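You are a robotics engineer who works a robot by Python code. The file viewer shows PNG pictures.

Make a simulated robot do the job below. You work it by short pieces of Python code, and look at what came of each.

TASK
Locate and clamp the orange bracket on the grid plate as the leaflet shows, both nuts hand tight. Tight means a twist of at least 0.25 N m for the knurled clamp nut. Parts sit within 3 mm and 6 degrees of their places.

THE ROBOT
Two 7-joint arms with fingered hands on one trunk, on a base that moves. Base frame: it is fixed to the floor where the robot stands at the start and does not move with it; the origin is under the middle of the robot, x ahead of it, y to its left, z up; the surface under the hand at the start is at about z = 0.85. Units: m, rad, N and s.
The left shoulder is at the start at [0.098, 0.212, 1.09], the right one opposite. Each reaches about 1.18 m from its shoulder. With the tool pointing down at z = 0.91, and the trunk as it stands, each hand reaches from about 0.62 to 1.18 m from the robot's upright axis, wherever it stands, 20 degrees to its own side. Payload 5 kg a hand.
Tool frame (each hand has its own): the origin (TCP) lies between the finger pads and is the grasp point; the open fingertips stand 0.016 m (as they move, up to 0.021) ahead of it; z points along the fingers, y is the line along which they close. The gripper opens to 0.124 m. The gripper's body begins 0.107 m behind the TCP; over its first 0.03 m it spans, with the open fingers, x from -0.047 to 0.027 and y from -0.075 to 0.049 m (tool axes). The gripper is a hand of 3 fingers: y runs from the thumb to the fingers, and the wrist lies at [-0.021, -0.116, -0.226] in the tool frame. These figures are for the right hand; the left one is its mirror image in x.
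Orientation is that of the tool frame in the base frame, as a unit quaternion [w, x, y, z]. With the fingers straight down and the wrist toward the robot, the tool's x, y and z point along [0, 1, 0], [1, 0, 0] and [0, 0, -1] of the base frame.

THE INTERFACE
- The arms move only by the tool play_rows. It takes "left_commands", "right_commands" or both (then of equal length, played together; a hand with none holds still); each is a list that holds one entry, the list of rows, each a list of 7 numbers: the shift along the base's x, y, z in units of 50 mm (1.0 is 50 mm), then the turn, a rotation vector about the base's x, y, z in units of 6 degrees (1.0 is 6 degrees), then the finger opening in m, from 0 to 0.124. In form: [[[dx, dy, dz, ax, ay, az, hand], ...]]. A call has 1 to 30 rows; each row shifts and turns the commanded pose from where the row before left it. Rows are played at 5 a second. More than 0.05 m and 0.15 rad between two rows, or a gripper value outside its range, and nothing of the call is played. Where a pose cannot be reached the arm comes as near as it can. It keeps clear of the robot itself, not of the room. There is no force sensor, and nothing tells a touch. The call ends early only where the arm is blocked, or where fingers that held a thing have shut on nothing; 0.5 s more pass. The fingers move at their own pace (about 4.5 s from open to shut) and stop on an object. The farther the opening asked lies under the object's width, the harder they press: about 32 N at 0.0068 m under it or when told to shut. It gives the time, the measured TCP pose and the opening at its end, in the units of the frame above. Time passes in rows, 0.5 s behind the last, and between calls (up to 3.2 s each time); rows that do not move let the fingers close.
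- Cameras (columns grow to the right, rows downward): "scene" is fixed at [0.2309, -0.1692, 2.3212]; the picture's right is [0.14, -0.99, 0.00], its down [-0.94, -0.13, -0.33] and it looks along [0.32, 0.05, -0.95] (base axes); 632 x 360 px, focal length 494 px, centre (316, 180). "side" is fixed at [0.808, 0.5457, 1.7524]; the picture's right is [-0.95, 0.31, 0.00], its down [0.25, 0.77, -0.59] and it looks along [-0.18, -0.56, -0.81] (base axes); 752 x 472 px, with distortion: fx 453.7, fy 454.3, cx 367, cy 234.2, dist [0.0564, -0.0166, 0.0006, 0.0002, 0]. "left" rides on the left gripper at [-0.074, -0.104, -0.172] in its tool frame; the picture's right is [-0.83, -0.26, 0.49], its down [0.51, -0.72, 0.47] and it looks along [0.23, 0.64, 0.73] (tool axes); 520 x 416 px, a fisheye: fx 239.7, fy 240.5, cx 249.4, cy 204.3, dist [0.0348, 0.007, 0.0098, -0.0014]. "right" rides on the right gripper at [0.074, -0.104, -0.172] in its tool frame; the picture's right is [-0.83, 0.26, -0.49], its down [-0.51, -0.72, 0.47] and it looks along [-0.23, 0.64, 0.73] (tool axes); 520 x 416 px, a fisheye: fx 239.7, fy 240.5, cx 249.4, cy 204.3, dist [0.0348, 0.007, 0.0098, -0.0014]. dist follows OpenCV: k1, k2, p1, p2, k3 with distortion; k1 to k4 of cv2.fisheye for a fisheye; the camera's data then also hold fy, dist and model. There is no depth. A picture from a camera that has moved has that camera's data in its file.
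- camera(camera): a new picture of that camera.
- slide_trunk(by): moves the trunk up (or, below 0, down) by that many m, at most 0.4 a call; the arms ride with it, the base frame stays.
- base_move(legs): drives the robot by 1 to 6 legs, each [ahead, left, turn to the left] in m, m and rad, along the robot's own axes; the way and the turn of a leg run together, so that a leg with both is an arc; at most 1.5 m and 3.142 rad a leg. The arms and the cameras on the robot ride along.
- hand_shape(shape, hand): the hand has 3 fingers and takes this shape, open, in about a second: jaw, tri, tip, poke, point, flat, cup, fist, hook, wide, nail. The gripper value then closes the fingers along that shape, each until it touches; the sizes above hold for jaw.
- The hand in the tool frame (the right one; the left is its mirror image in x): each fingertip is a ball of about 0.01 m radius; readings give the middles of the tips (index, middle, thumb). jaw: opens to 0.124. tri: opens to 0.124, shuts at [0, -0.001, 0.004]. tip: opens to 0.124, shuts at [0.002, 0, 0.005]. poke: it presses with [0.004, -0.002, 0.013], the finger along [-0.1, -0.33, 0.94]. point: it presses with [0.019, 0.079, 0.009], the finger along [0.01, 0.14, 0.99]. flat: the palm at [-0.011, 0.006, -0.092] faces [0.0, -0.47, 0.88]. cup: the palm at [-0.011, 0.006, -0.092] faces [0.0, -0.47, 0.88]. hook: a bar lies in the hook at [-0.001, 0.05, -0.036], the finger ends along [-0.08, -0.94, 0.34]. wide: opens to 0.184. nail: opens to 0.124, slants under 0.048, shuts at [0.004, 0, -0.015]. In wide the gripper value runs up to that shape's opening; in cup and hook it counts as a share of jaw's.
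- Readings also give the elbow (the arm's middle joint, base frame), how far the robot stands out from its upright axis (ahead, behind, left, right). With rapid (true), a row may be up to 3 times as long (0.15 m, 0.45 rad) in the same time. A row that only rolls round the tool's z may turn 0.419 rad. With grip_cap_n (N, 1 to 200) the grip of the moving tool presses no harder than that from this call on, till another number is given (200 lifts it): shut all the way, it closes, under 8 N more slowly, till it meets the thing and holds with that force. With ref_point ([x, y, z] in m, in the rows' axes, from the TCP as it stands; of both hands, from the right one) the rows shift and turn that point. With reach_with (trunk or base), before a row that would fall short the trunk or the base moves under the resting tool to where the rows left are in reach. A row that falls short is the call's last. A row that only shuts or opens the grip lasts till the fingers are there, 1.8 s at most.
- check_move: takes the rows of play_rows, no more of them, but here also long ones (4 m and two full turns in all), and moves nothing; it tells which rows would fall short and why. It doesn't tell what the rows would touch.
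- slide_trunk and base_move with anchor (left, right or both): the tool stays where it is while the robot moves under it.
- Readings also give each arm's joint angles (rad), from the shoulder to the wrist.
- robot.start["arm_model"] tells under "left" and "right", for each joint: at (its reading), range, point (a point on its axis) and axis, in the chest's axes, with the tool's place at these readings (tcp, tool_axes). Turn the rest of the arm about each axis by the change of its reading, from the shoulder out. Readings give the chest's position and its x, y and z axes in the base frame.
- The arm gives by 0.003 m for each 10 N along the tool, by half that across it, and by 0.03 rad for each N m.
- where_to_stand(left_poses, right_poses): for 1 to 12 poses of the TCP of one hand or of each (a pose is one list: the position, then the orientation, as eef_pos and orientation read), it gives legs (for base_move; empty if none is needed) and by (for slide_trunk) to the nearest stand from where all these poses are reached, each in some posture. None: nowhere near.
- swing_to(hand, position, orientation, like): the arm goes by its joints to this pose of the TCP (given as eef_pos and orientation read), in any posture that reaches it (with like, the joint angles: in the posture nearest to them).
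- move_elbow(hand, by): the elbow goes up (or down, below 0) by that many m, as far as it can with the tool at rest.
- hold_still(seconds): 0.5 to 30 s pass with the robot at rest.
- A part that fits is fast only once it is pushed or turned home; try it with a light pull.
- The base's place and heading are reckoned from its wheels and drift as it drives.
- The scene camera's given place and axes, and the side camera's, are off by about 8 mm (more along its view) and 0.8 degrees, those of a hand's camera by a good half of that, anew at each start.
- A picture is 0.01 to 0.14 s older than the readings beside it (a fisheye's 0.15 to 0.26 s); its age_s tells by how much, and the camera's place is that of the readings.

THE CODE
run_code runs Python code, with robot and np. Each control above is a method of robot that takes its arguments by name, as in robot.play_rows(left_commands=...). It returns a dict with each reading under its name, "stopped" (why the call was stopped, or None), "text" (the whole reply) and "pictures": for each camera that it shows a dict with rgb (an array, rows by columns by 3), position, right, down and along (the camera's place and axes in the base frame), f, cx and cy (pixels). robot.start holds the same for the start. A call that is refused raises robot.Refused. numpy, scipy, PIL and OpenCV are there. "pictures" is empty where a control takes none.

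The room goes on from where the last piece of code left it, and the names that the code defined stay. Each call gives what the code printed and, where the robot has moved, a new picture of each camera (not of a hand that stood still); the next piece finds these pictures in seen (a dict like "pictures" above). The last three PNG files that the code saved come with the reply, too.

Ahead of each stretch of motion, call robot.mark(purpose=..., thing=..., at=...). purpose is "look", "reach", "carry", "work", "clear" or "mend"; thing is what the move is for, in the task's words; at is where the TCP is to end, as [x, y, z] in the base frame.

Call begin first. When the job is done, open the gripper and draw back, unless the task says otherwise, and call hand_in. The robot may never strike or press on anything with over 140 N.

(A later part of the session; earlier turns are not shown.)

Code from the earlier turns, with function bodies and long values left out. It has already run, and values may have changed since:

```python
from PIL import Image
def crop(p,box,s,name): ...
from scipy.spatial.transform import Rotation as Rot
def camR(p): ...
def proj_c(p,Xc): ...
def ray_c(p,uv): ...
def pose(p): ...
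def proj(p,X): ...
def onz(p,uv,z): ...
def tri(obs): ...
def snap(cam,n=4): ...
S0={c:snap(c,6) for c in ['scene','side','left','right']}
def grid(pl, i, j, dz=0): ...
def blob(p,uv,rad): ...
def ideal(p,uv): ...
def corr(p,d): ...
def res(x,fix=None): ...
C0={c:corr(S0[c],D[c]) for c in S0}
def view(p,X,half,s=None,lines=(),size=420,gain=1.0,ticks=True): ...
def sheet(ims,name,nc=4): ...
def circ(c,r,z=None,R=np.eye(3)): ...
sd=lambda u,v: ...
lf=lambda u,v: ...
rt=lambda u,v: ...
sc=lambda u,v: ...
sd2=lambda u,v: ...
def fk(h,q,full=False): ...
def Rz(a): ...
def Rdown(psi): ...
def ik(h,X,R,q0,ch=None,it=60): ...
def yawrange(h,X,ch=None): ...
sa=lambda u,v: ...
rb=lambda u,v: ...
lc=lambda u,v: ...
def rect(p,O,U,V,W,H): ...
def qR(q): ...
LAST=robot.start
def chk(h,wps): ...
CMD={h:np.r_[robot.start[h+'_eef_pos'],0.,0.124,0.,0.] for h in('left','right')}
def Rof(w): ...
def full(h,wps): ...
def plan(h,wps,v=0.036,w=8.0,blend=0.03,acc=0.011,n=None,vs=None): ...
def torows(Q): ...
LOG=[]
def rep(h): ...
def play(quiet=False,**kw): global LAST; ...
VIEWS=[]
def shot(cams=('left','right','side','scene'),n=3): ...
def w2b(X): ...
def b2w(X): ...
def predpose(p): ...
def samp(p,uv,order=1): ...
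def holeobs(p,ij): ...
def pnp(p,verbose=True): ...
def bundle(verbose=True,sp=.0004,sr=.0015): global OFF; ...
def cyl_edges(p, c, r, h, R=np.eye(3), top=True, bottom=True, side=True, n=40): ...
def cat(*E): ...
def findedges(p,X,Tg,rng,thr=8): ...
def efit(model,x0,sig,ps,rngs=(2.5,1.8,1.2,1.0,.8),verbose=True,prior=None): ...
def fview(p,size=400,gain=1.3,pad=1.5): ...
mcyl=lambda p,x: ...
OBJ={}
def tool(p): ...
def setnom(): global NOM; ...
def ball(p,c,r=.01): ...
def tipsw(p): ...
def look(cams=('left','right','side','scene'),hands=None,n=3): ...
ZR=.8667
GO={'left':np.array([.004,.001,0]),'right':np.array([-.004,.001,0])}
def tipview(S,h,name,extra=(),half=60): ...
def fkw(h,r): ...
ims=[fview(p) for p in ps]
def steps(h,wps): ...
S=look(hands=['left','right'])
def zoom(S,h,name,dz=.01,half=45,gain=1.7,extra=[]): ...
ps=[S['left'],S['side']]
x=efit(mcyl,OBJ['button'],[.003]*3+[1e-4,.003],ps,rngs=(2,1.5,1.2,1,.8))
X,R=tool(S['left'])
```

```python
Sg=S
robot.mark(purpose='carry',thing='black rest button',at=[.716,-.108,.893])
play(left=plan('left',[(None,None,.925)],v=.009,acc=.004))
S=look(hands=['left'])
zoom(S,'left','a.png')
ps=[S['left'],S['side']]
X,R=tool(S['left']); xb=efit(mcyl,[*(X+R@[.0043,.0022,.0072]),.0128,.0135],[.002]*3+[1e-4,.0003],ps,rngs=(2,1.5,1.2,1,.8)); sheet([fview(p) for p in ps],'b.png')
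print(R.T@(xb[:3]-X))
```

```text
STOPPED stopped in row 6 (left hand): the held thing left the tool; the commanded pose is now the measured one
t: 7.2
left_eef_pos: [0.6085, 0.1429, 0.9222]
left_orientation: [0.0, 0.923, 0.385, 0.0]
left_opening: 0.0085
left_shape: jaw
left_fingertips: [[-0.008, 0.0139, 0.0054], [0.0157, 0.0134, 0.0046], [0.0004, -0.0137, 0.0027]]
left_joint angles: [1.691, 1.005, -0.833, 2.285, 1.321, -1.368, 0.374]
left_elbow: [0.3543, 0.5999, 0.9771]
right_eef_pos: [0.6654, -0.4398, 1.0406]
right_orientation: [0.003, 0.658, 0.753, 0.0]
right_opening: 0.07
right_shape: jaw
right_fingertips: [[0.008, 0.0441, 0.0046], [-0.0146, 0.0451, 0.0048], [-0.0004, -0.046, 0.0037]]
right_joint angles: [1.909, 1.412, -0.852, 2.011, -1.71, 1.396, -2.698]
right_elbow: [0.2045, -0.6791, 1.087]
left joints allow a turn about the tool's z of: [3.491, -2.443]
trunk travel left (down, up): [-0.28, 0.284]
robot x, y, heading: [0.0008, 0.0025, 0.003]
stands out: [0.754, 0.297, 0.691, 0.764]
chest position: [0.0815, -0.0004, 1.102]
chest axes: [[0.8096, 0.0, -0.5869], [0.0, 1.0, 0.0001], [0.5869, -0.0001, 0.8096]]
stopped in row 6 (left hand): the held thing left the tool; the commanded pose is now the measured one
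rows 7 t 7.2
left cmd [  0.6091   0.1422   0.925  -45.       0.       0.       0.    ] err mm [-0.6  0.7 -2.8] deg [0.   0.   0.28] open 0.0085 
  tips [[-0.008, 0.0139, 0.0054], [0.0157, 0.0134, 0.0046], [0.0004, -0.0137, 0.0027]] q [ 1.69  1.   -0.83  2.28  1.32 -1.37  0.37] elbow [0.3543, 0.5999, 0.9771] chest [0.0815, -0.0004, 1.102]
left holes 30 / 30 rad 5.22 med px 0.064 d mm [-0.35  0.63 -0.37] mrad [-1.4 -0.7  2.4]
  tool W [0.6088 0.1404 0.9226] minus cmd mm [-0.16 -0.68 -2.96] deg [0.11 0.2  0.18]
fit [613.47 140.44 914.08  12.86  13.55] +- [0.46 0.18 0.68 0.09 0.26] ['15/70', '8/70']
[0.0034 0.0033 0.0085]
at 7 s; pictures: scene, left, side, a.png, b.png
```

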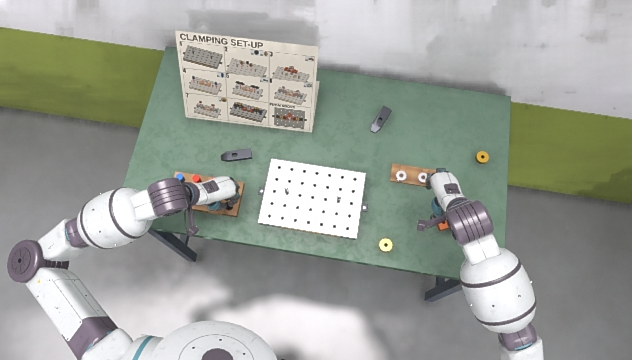

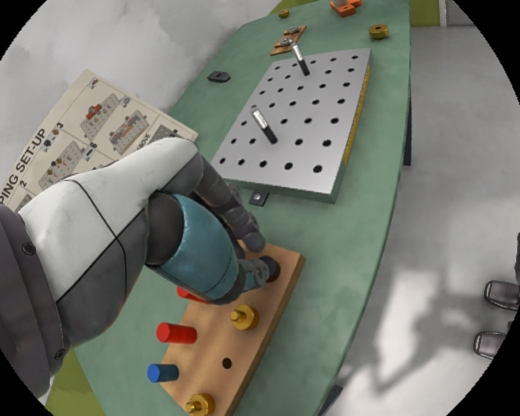

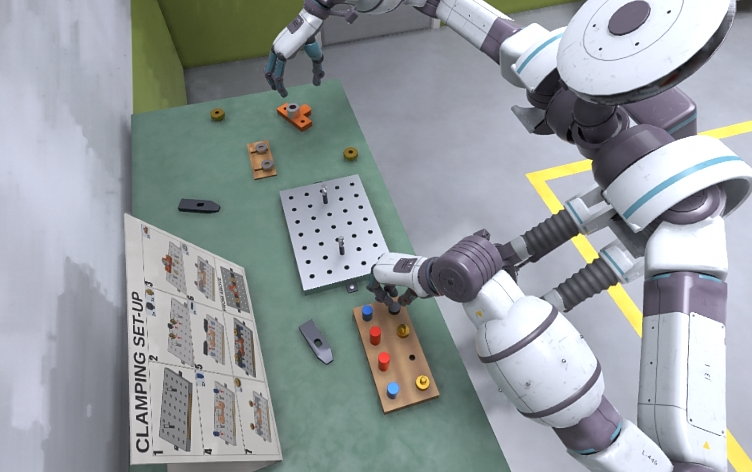

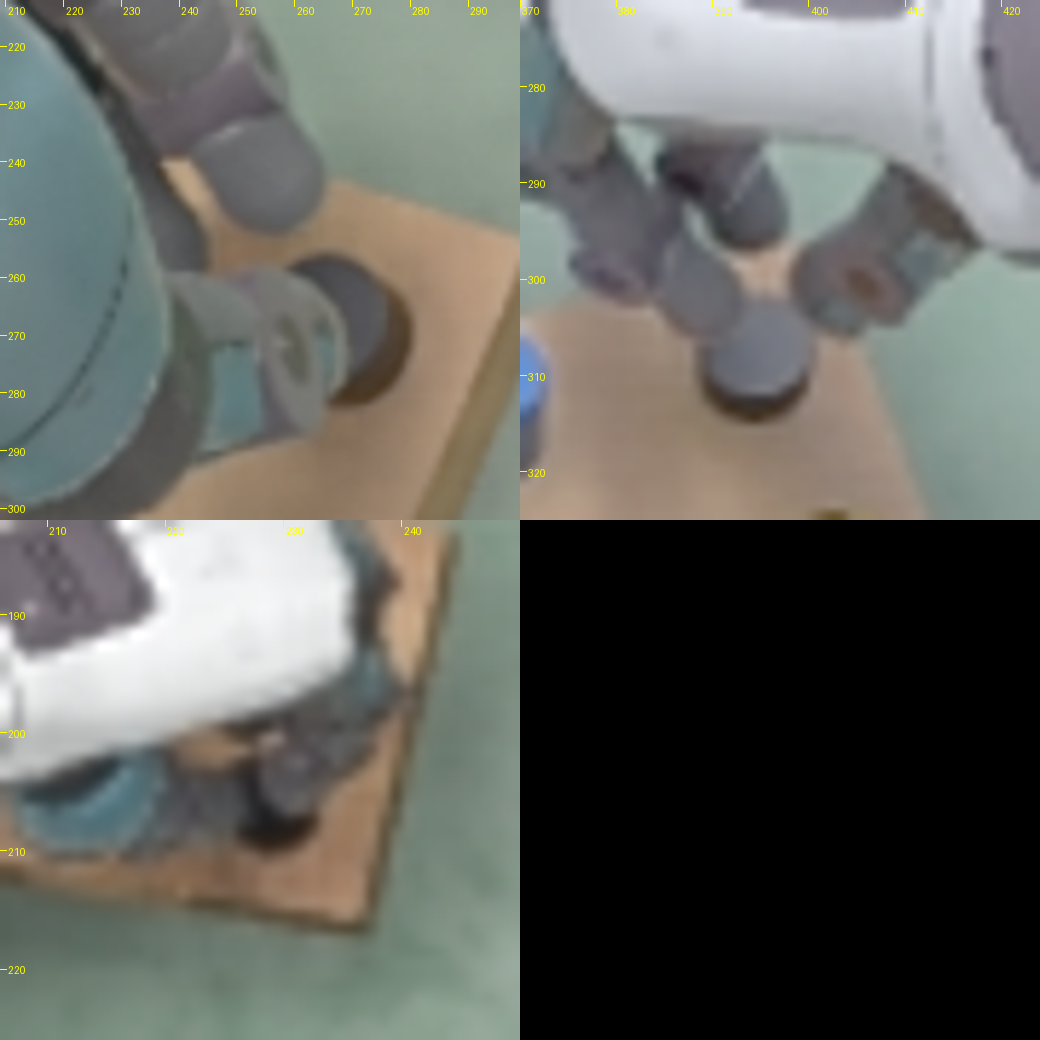

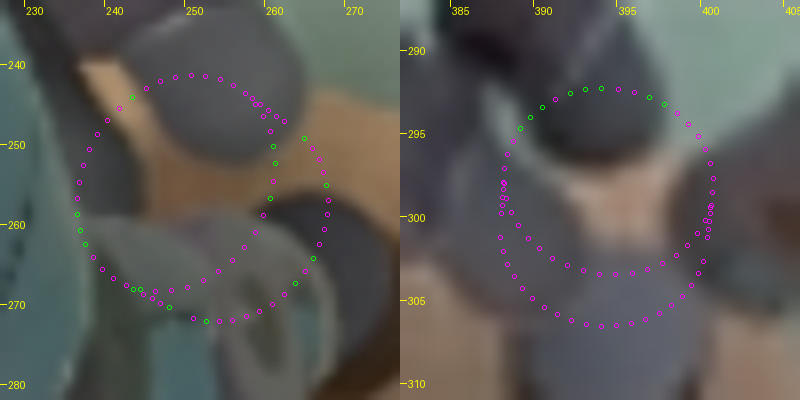

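```python
CMD['left'][:3]=w2b(tool(S['left'])[0]); S['left']['cmd']=CMD['left'].copy()
V1=VIEWS[1]
sheet([view(S0['right'],(238,318),35,size=520,gain=2),view(S0['left'],(265,325),35,size=520,gain=2),view(C0['side'],(445,305),45,size=520,gain=1.6),
 view(V1['side'],(298,68),36,size=520,gain=1.6),view(C0['side'],(315,72),48,size=520,gain=1.6),view(V1['right'],(243,295),35,size=520,gain=2),
 view(C0['scene'],(125,180),42,size=520,gain=1.6),view(S['right'],(262,205),35,size=520,gain=2),view(S['side'],(395,295),25,size=520,gain=2)],'a.png',3)
d=S['side']['rgbf']-C0['side']['rgbf']; im=Image.fromarray(np.clip(128+3*d,0,255).astype(np.uint8)).crop((330,280,460,420)); im.resize((780,840),Image.BICUBIC).save('b.png')
```

```text
at 7 s; pictures: a.png, b.png
```

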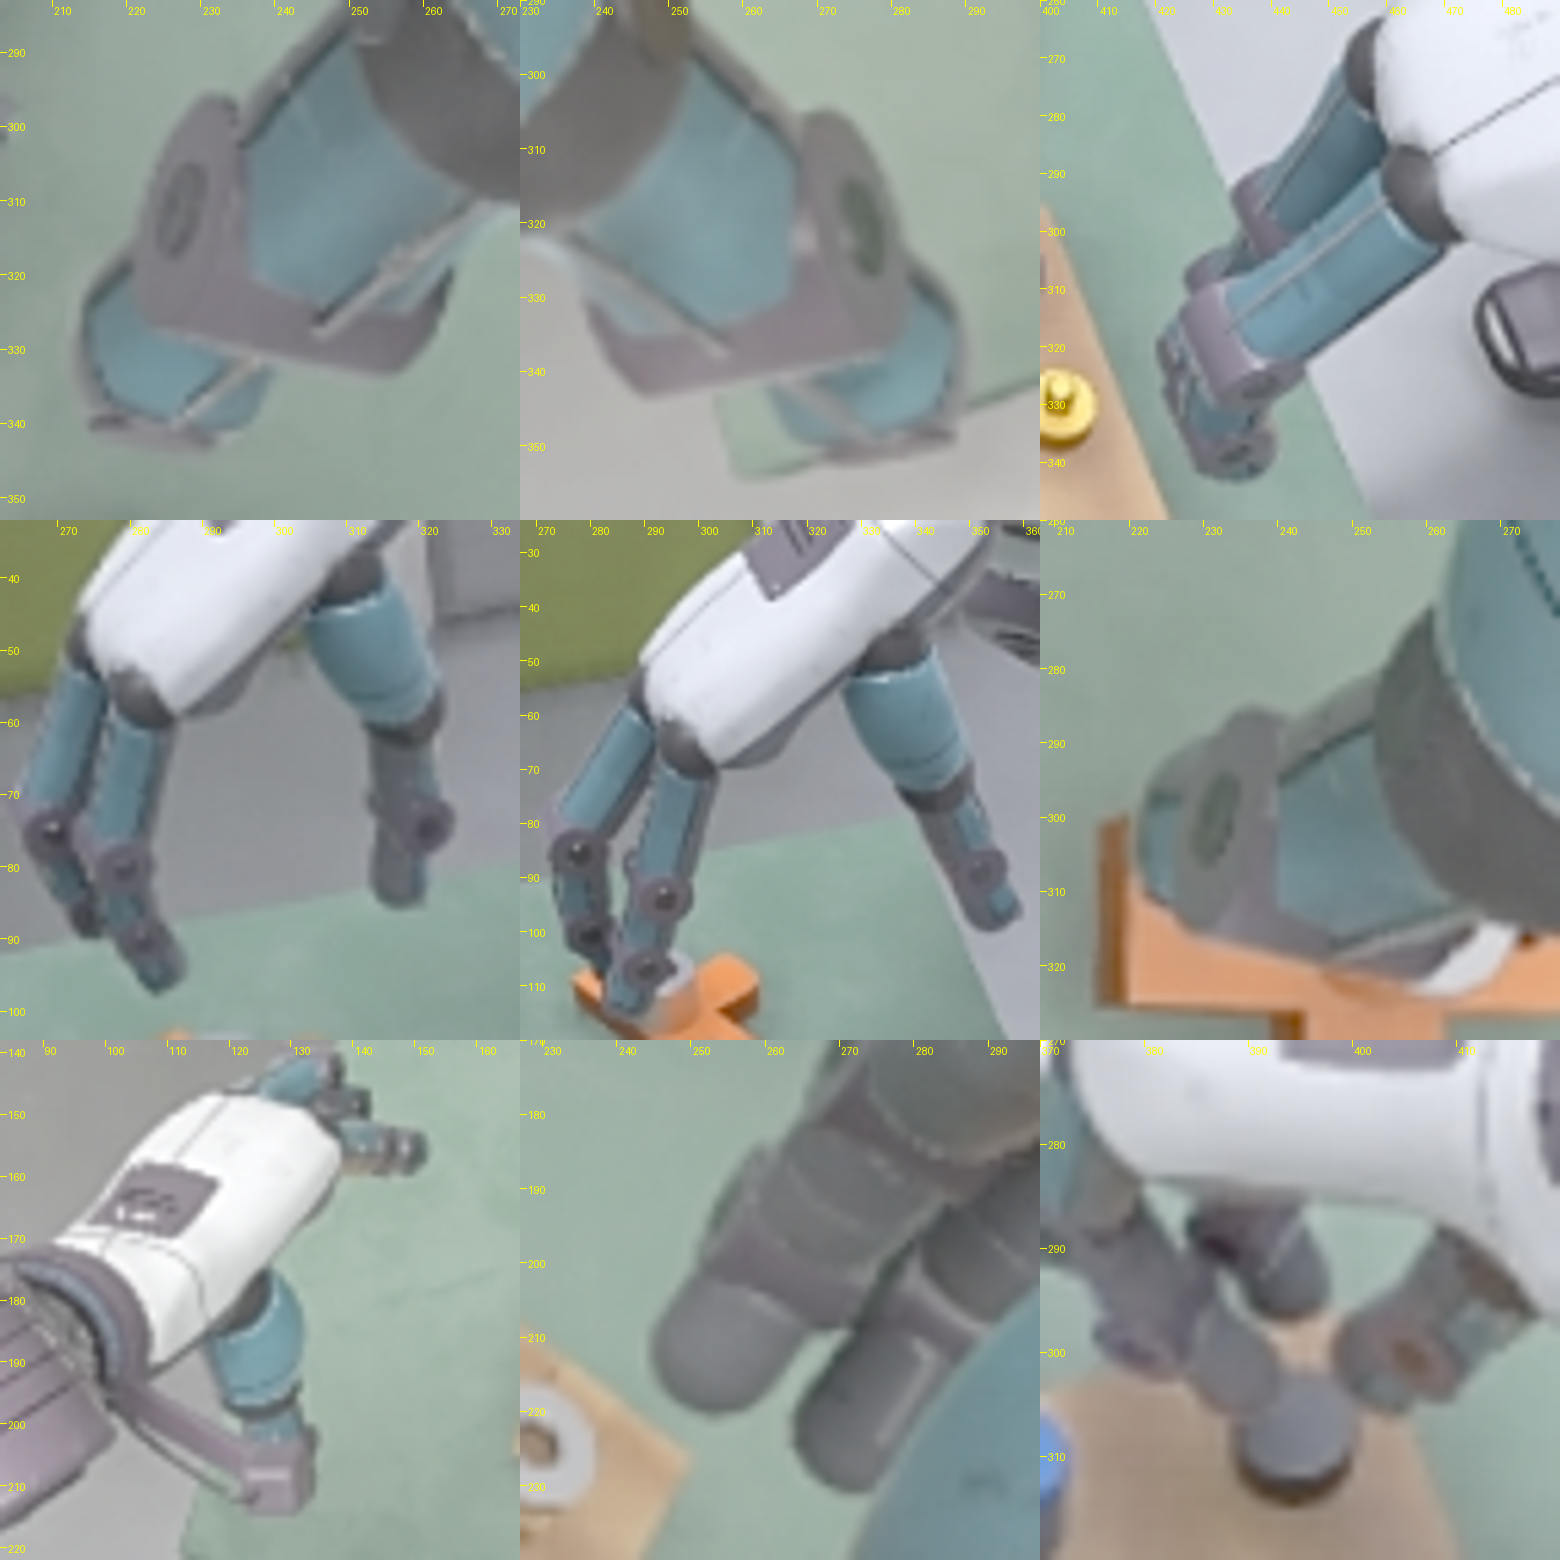

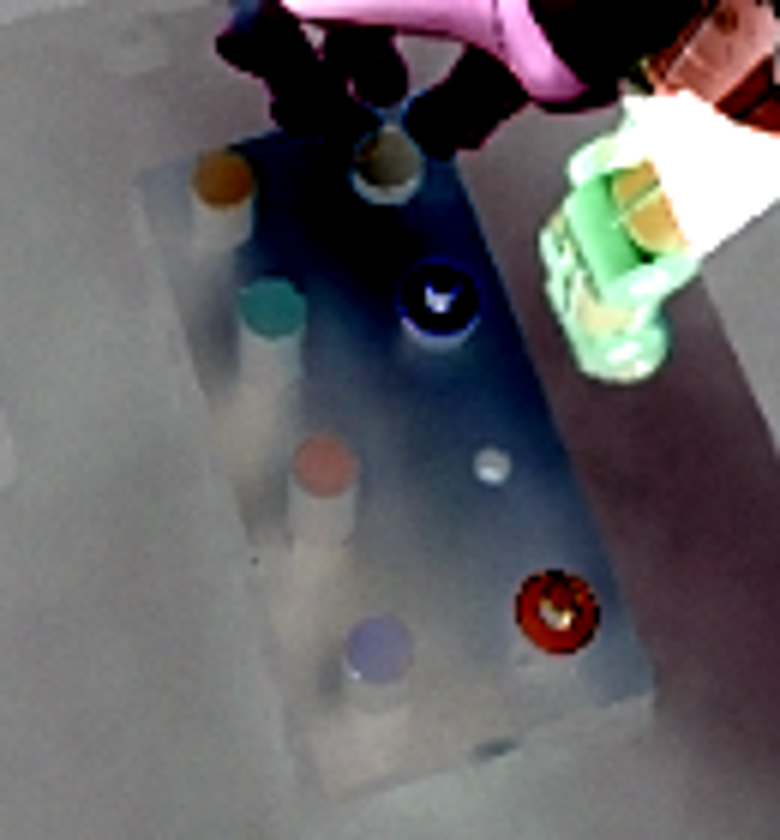

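```python
def Rof(w): return Rdown(w[3])@Rot.from_euler('XY',[-w[5],w[6]],degrees=True).as_matrix()
def Rp(psi,pitch=0,roll=0): return Rof([0,0,0,psi,0,pitch,roll])
xb=efit(mcyl,OBJ['button'],[.002]*2+[2e-4,1e-4,.001],[S['left'],S['side']],rngs=(1.5,1.2,1,.8))
GO['left']=np.array([.0043,.0025,.008])
tg=np.r_[xb[:2],0]-Rp(-45,5)@GO['left']; tg[2]=.8838; tg=w2b(tg); print(tg)
Q=plan('left',[(*tg,-45,.039,5)],v=.006,acc=.002); Q[1:,4]=.039; print(Q[:,2])
robot.mark(purpose='mend',thing='black rest button',at=list(map(float,tg)))
play(left=Q)
S=look(hands=['left']); zoom(S,'left','a.png')
```

```text
fit [612.99 143.79 880.65  12.88  12.51] +- [0.12 0.08 0.17 0.07 0.34] ['45/70', '54/70']
[0.6079 0.1442 0.8832]
[0.922  0.9211 0.9184 0.914  0.9083 0.9026 0.897  0.8913 0.8868 0.8841 0.8832]
rows 10 t 9.9
left cmd [  0.6079   0.1442   0.8832 -45.       0.039    5.       0.    ] err mm [-0.7  0.3  4. ] deg [0.46 0.17 0.34] open 0.0394 
  tips [[-0.0082, 0.0286, 0.0055], [0.0149, 0.0288, 0.005], [0.0002, -0.0295, 0.003]] q [ 1.58  1.07 -0.82  2.33  1.23 -1.22  0.36] elbow [0.3212, 0.6181, 0.9571] chest [0.0819, -0.0007, 1.1026]
left holes 30 / 30 rad 5.22 med px 0.073 d mm [0.06 1.52 0.52] mrad [-0.6  0.6  0.5]
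  tool W [0.6067 0.1437 0.8896] minus cmd mm [-1.04  0.73  5.78] deg [0.49 0.24 0.25]
at 10 s; pictures: scene, left, side, a.png
```

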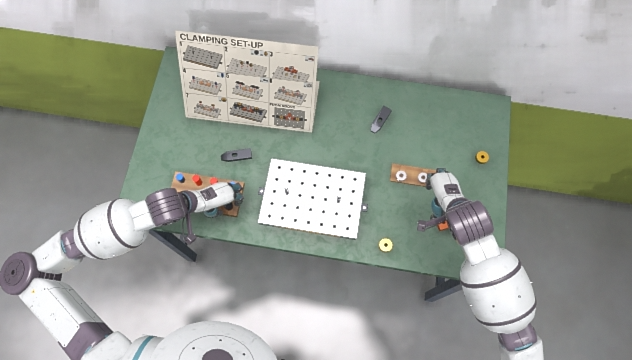

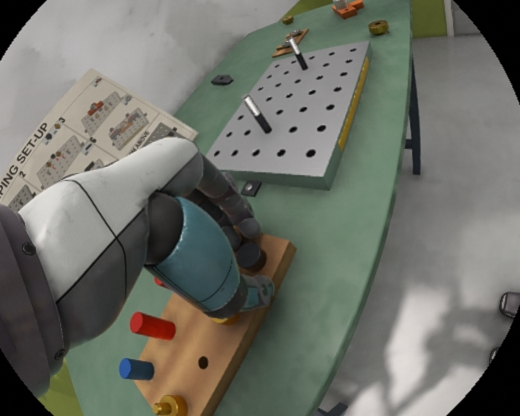

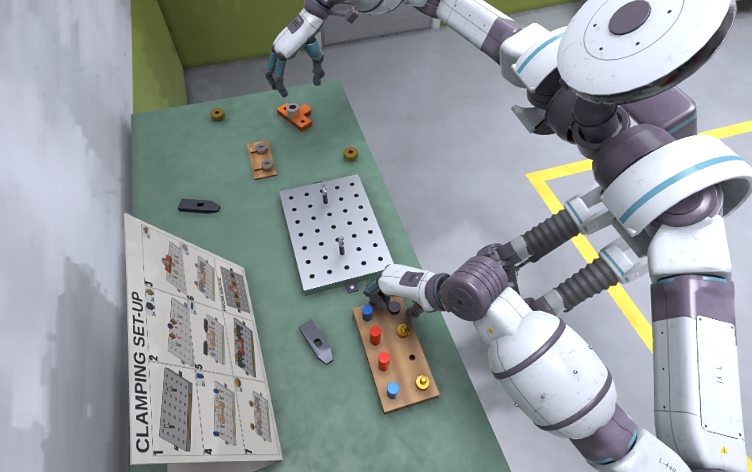

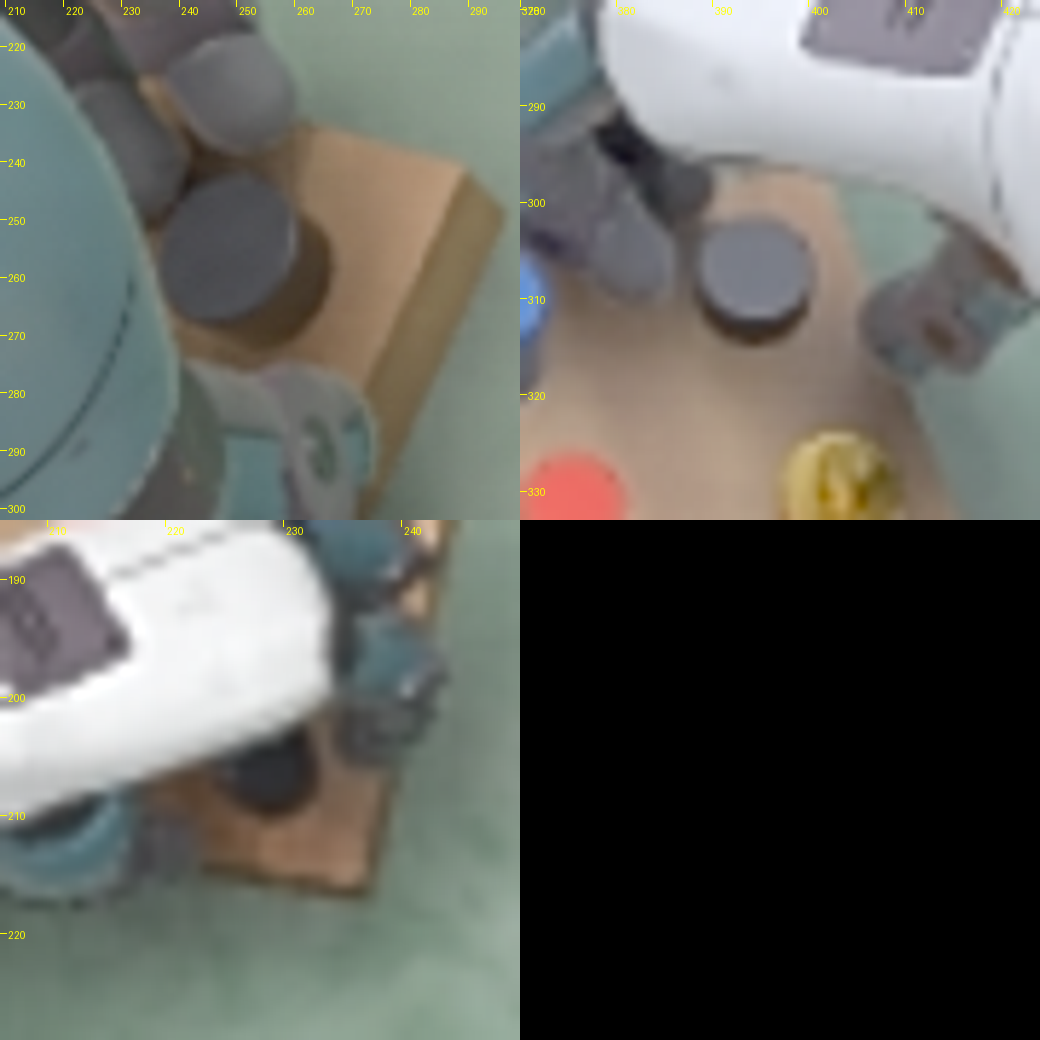

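```python
X,R=tool(S['left']); Ls=[]
for o,rr in (([(S['left'],(262,291)),(S['side'],(410,313)),(S['scene'],(220.5,212.2))],.0097),([(S['left'],(251,229)),(S['side'],(386.3,298.3))],.0086),([(S['left'],(231.5,240.5)),(S['side'],(382,306.3))],.0086)):
    Y,f=tri(o); print(Y,f.round(2),'tool',R.T@(Y-X)); Ls.append((Y,rr))
rc=np.array([.6145,.2253,ZR])
sheet([view(S[c],X-[0,0,.01],hf,size=750,gain=g,lines=[ball(S[c],*l) for l in Ls]) for c,hf,g in(('left',52,2),('side',27,2),('scene',20,1.5))]+[view(S['side'],X-[0,0,.01],27,size=750,gain=2)],'a.png',2)
bundle(2,sp=.0009,sr=.003); setnom()
for V in VIEWS: print((w2b(tool(V['left'])[0])-V['left']['cmd'][:3])*1e3, (w2b(tool(V['left'])[0])-V['left']['eef'][0])*1e3)
print(tool(S['left'])[0])
```

```text
[0.5864 0.1675 0.8761] [ 0.02 -0.75  0.16  1.02 -1.25  0.82] tool [ 0.0026 -0.0321  0.011 ]
[0.6231 0.1192 0.8813] [-0.01  0.16 -0.15 -0.33] tool [-0.0059  0.0282  0.0105]
[0.6382 0.136  0.8826] [ 0.   -0.04  0.04  0.07] tool [0.0166 0.0272 0.0092]
off [-0.77  0.6  -0.14  0.59] +- [1.31 1.39 2.13 3.04]
L [-2.15 -0.28  3.52 -0.19  0.94  1.61] +- [1.48 1.48 1.73 1.91 1.85 2.43]
R [ 1.23  0.35 -1.66 -6.29 -2.11 -0.1 ] +- [1.59 1.83 1.91 2.54 2.51 2.86]
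[[-0.09  0.18 -0.99 -0.76 -0.    1.63]
 [-0.65 -0.46  0.34 -1.48  0.36 -0.76]
 [ 0.28 -0.96  1.11 -1.8  -1.86 -1.21]
 [ 0.5   0.46 -0.19  1.51  1.43  0.41]
 [ 0.02  0.42 -0.56  2.12  5.28 -1.01]
 [-0.18 -0.26 -0.74 -1.11 -0.45  0.43]
 [-0.03  0.03  0.1   1.73 -1.98 -0.34]
 [ 0.14  0.6   0.94 -0.12 -0.88  0.14]]
view noise rms [0.32 0.5  0.72 1.46 2.19 0.88]
[ 0.5397  1.8646 -1.9504] [ 0.5397  1.8646 -1.9504]
[-0.3574  0.6706  0.2943] [-1.3574  0.6706  0.2943]
[ 0.4746 -0.6274  4.8055] [ 0.595  -0.8236  0.0396]
[-0.147  0.476 -0.152] [-0.9266 -0.1201 -0.752 ]
[ 0.1015  0.2286 -0.0574] [ 0.558  -1.1485 -0.214 ]
[-0.9136  0.9322  5.7508] [-0.2069  0.602   1.785 ]
[0.6079 0.1445 0.8891]
at 10 s; pictures: a.png
```

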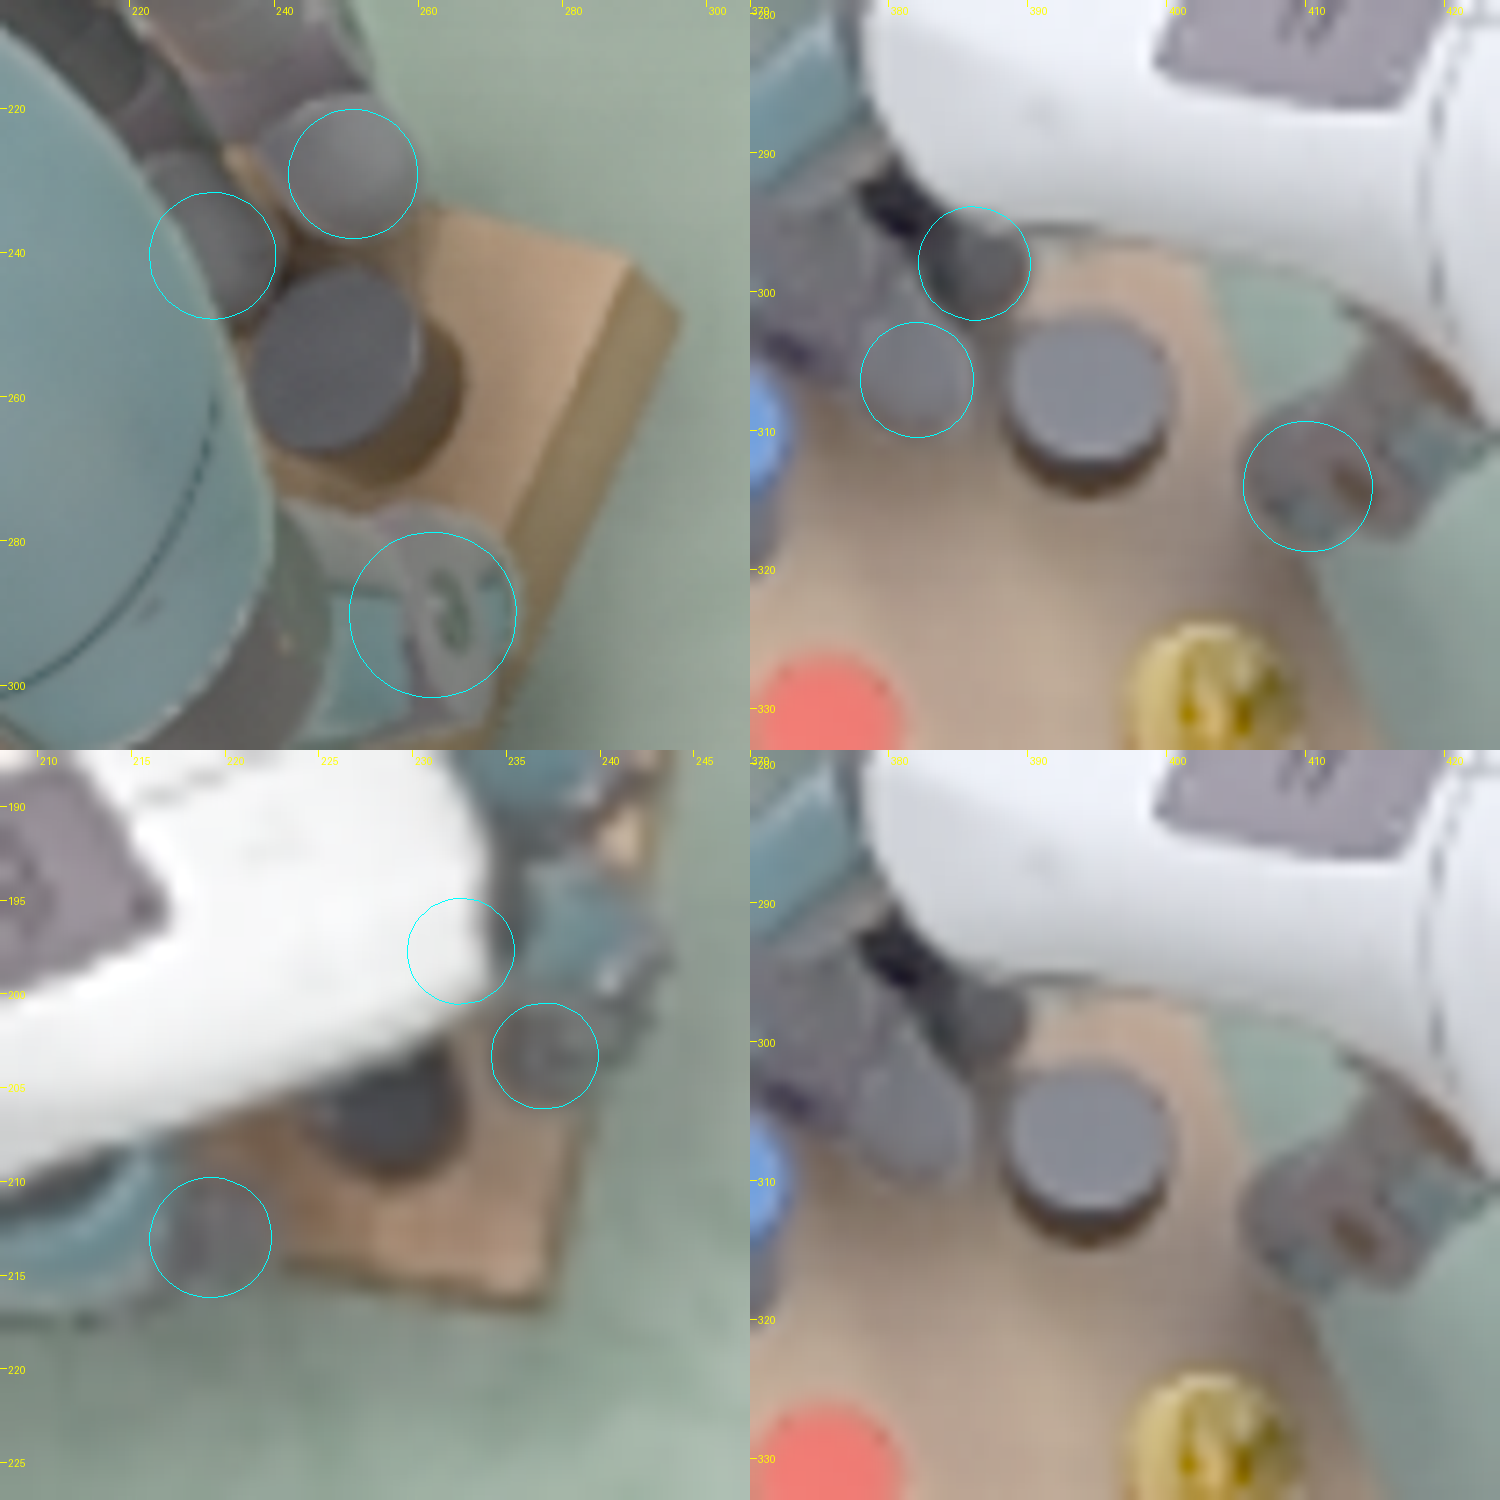

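```python
GO['left']=np.array([.0035,.0018,.009])
tg=np.r_[xb[:2],0]-Rp(-45,-4)@GO['left']; tg[2]=.8845; tg=w2b(tg); print(tg)
robot.mark(purpose='mend',thing='black rest button',at=list(map(float,tg)))
play(left=steps('left',[(None,None,.8878,None,None,3),(tg[0],tg[1],.887,None,None,-1.5),(*tg,None,None,-4)]))
S=look(hands=['left']); zoom(S,'left','a.png')
xb=efit(mcyl,xb,[.002]*2+[2e-4,1e-4,.001],[S['left'],S['side']],rngs=(1.5,1.2,1,.8)); X,R=tool(S['left']); print(R.T@(xb[:3]-[0,0,.005]-X))
```

```text
[0.6088 0.1427 0.8844]
rows 3 t 10.9
left cmd [  0.6088   0.1427   0.8844 -45.       0.039   -4.       0.    ] err mm [0.2 0.4 2.8] deg [-0.23 -0.4   0.32] open 0.0383 
  tips [[-0.0082, 0.0286, 0.0055], [0.0149, 0.0288, 0.005], [0.0, -0.031, 0.0049]] q [ 1.66  0.99 -0.87  2.27  1.28 -1.39  0.37] elbow [0.3554, 0.5936, 0.9647] chest [0.0821, -0.0008, 1.1026]
left holes 30 / 30 rad 5.26 med px 0.059 d mm [-1.23  0.92 -2.82] mrad [ 8.9 -9.1 -3.8]
  tool W [0.6104 0.1417 0.8879] minus cmd mm [ 0.69 -0.47  3.37] deg [-0.77 -1.03  0.31]
fit [612.89 143.71 880.84  12.75  12.74] +- [0.12 0.08 0.16 0.06 0.3 ] ['46/70', '59/70']
[0.0032 0.0009 0.012 ]
at 11 s; pictures: scene, left, side, a.png
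```

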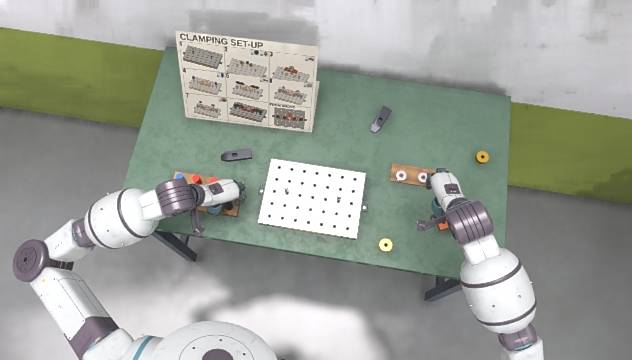

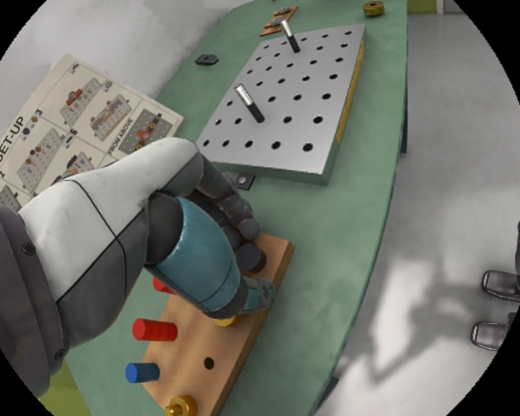

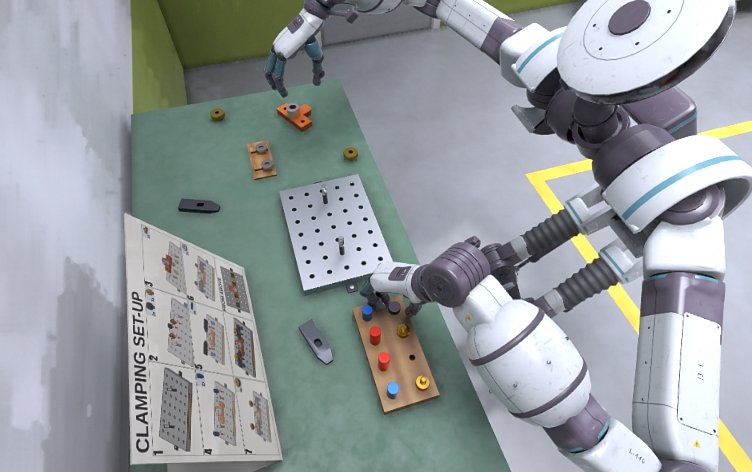

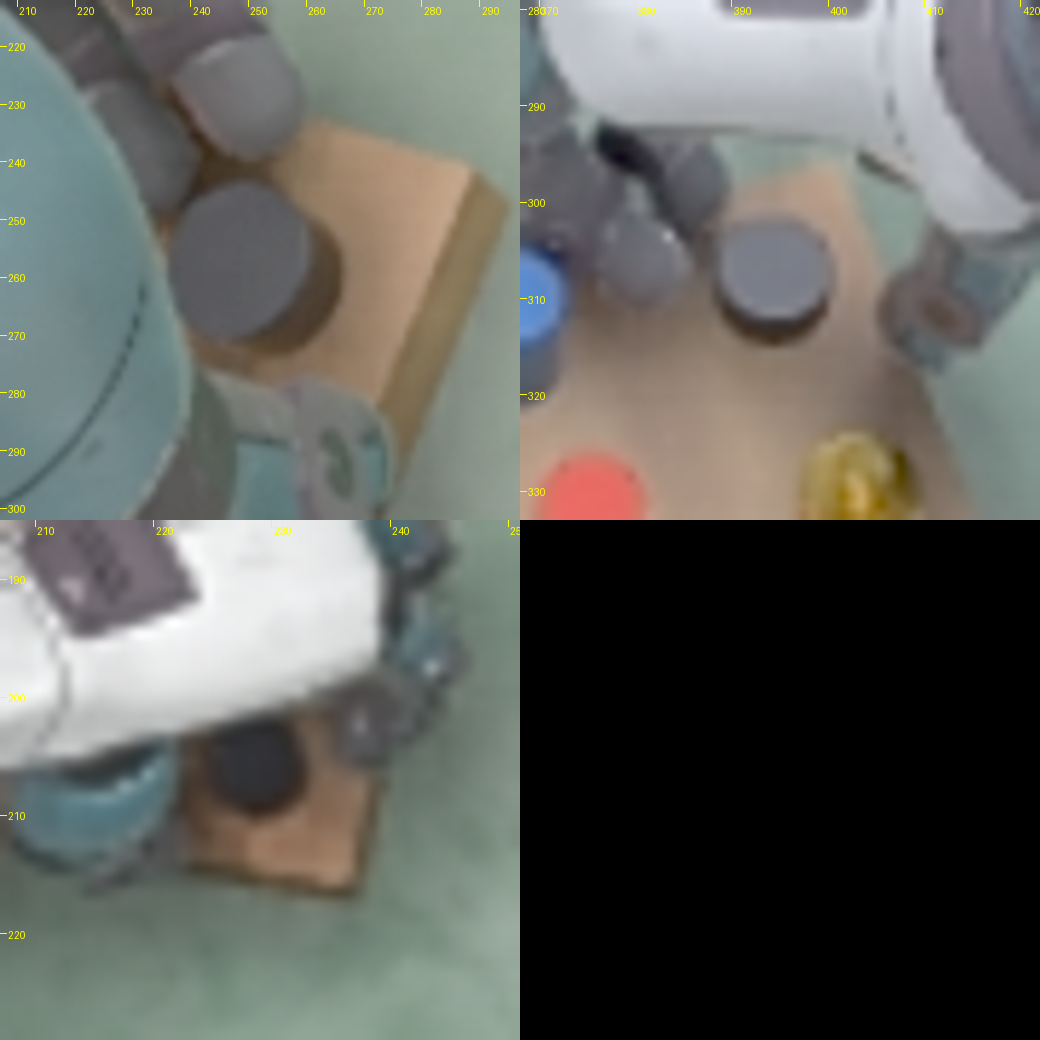

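```python
robot.mark(purpose='mend',thing='black rest button',at=[.6088,.1427,.8855])
play(left=steps('left',[(None,None,.8853,None,None,-2.5),(None,None,None,None,0.),(None,)*5,(None,)*5]),grip_cap_n=9)
S=look(hands=['left']); zoom(S,'left','a.png')
xb=efit(mcyl,xb,[.002]*2+[2e-4,1e-4,.001],[S['left'],S['side']],rngs=(1.5,1.2,1,.8)); X,R=tool(S['left']); print(R.T@(xb[:3]-X))
```

```text
rows 4 t 12.9
left cmd [  0.6088   0.1427   0.8853 -45.       0.      -2.5      0.    ] err mm [-0.1  0.   1.5] deg [-0.06 -0.2   0.54] open 0.0175 
  tips [[-0.0092, 0.0192, 0.0045], [0.0162, 0.0195, 0.0049], [-0.0011, -0.0174, 0.0029]] q [ 1.65  1.   -0.86  2.28  1.28 -1.37  0.37] elbow [0.3501, 0.5985, 0.9639] chest [0.0816, -0.0005, 1.1013]
left holes 30 / 30 rad 5.24 med px 0.056 d mm [-0.47 -0.58 -0.71] mrad [ 0.2 -2.1 -0.9]
  tool W [0.6097 0.1415 0.888 ] minus cmd mm [ 0.02 -0.62  2.53] deg [ 0.01 -0.15  0.37]
fit [611.94 144.12 880.97  12.83  12.8 ] +- [0.13 0.11 0.16 0.07 0.34] ['25/70', '54/70']
[0.0034 0.0001 0.007 ]
at 13 s; pictures: scene, left, side, a.png
```

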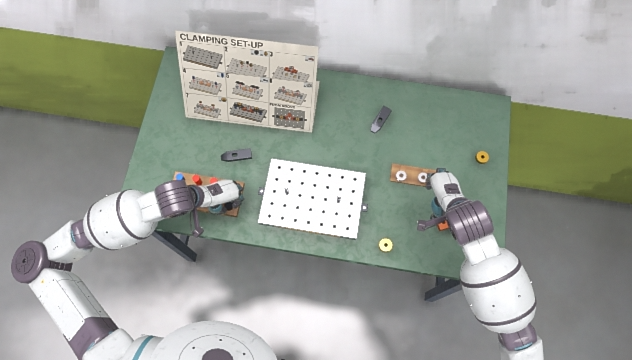

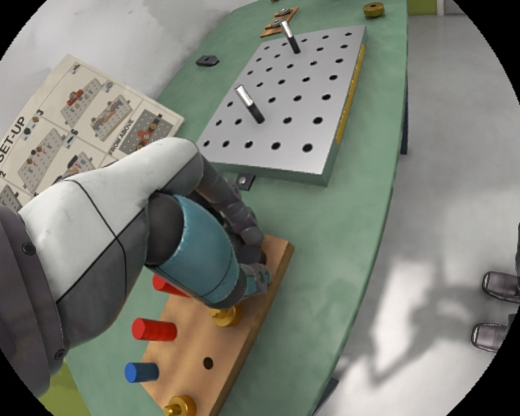

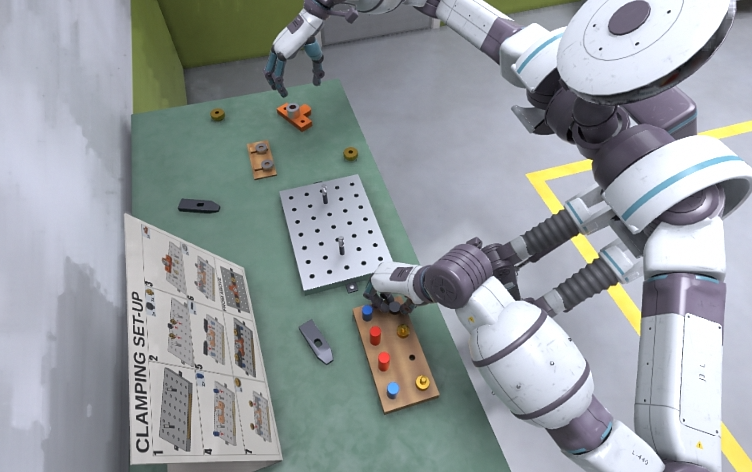

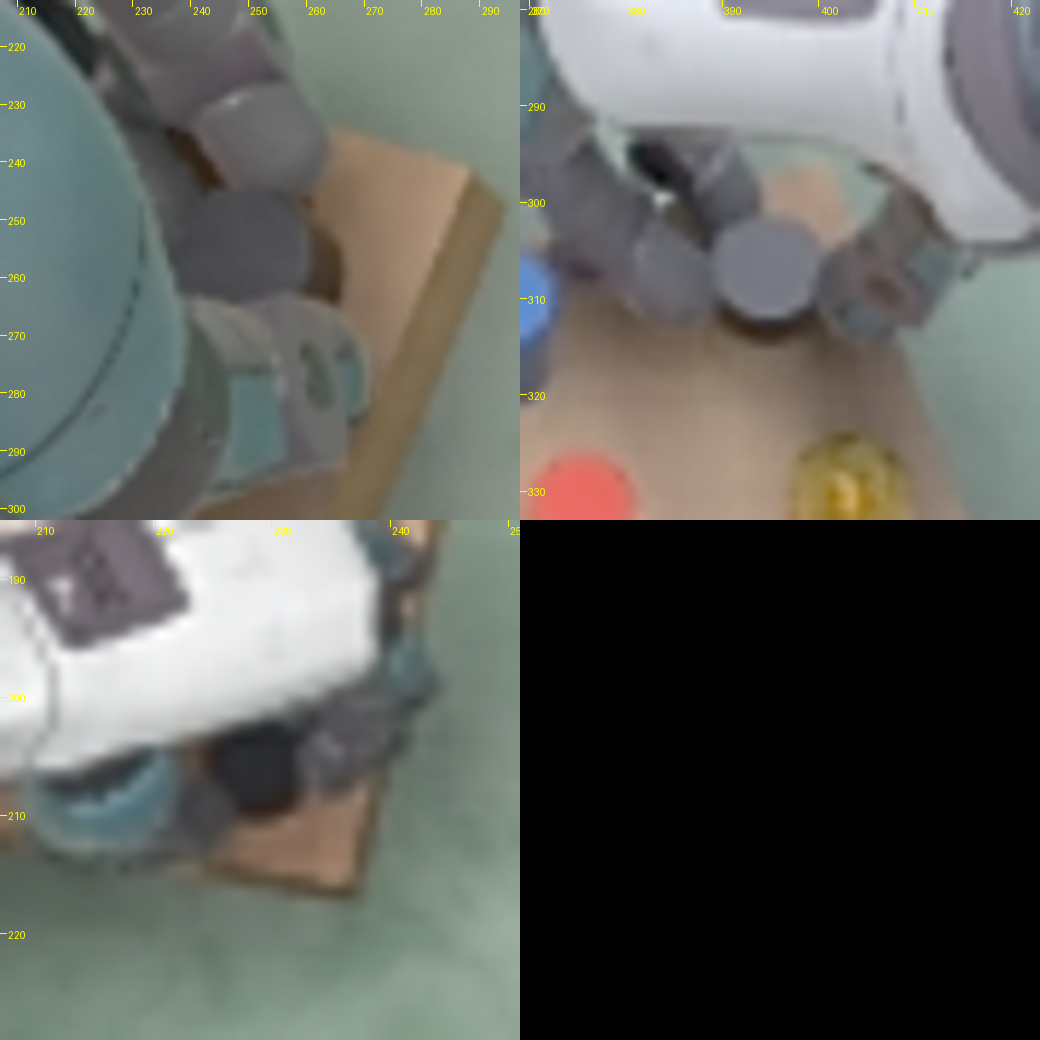

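```python
Sg=S
robot.mark(purpose='carry',thing='black rest button',at=[.716,-.108,.893])
r=play(left=plan('left',[(None,None,.922)],v=.008,acc=.002))
S=look(hands=['left'])
zoom(S,'left','a.png')
ps=[S['left'],S['side']]
X,R=tool(S['left']); xb2=efit(mcyl,[*(X+R@[.0034,.0005,.007]),.0128,.013],[.002]*3+[1e-4,.0003],ps,rngs=(2,1.5,1.2,1,.8)); sheet([fview(p) for p in ps],'b.png')
print(R.T@(xb2[:3]-X))
```

```text
STOPPED stopped in row 8 (left hand): the held thing left the tool; the commanded pose is now the measured one
t: 14.8
left_eef_pos: [0.6077, 0.1426, 0.9193]
left_orientation: [-0.021, 0.923, 0.385, -0.008]
left_opening: 0.0009
left_shape: jaw
left_fingertips: [[-0.0085, 0.0109, 0.0048], [0.016, 0.0104, 0.0046], [0.0003, -0.0113, 0.0045]]
left_joint angles: [1.702, 0.981, -0.834, 2.269, 1.328, -1.424, 0.375]
left_elbow: [0.3627, 0.5921, 0.975]
right_eef_pos: [0.6662, -0.4405, 1.0405]
right_orientation: [0.003, 0.658, 0.753, 0.0]
right_opening: 0.07
right_shape: jaw
right_fingertips: [[0.008, 0.0441, 0.0046], [-0.0146, 0.0451, 0.0048], [-0.0004, -0.046, 0.0037]]
right_joint angles: [1.909, 1.412, -0.852, 2.011, -1.71, 1.396, -2.698]
right_elbow: [0.2045, -0.6791, 1.087]
left joints allow a turn about the tool's z of: [3.491, -2.618]
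trunk travel left (down, up): [-0.28, 0.284]
robot x, y, heading: [0.0008, 0.0025, 0.003]
stands out: [0.754, 0.297, 0.685, 0.764]
chest position: [0.0817, -0.0002, 1.1013]
chest axes: [[0.8097, 0.0, -0.5869], [0.0, 1.0, -0.0001], [0.5869, 0.0, 0.8097]]
stopped in row 8 (left hand): the held thing left the tool; the commanded pose is now the measured one
rows 9 t 14.8
left cmd [  0.6088   0.1427   0.922  -45.       0.      -2.5      0.    ] err mm [-1.1 -0.1 -2.7] deg [ 0.11 -0.    0.28] open 0.0009 
  tips [[-0.0085, 0.0109, 0.0048], [0.016, 0.0104, 0.0046], [0.0003, -0.0113, 0.0045]] q [ 1.7   0.98 -0.83  2.27  1.33 -1.42  0.38] elbow [0.3627, 0.5921, 0.975] chest [0.0817, -0.0002, 1.1013]
left holes 30 / 30 rad 5.25 med px 0.057 d mm [-1.84 -0.26 -1.57] mrad [-0.  -1.8  1.7]
  tool W [0.6098 0.1426 0.9189] minus cmd mm [ 0.16  0.47 -3.19] deg [ 0.15 -0.09  0.34]
fit [609.92 144.5  915.23  12.86  12.95] +- [0.28 0.19 0.5  0.08 0.27] ['13/70', '15/70']
[ 0.0014 -0.0011  0.0038]
at 15 s; pictures: scene, left, side, a.png, b.png
```

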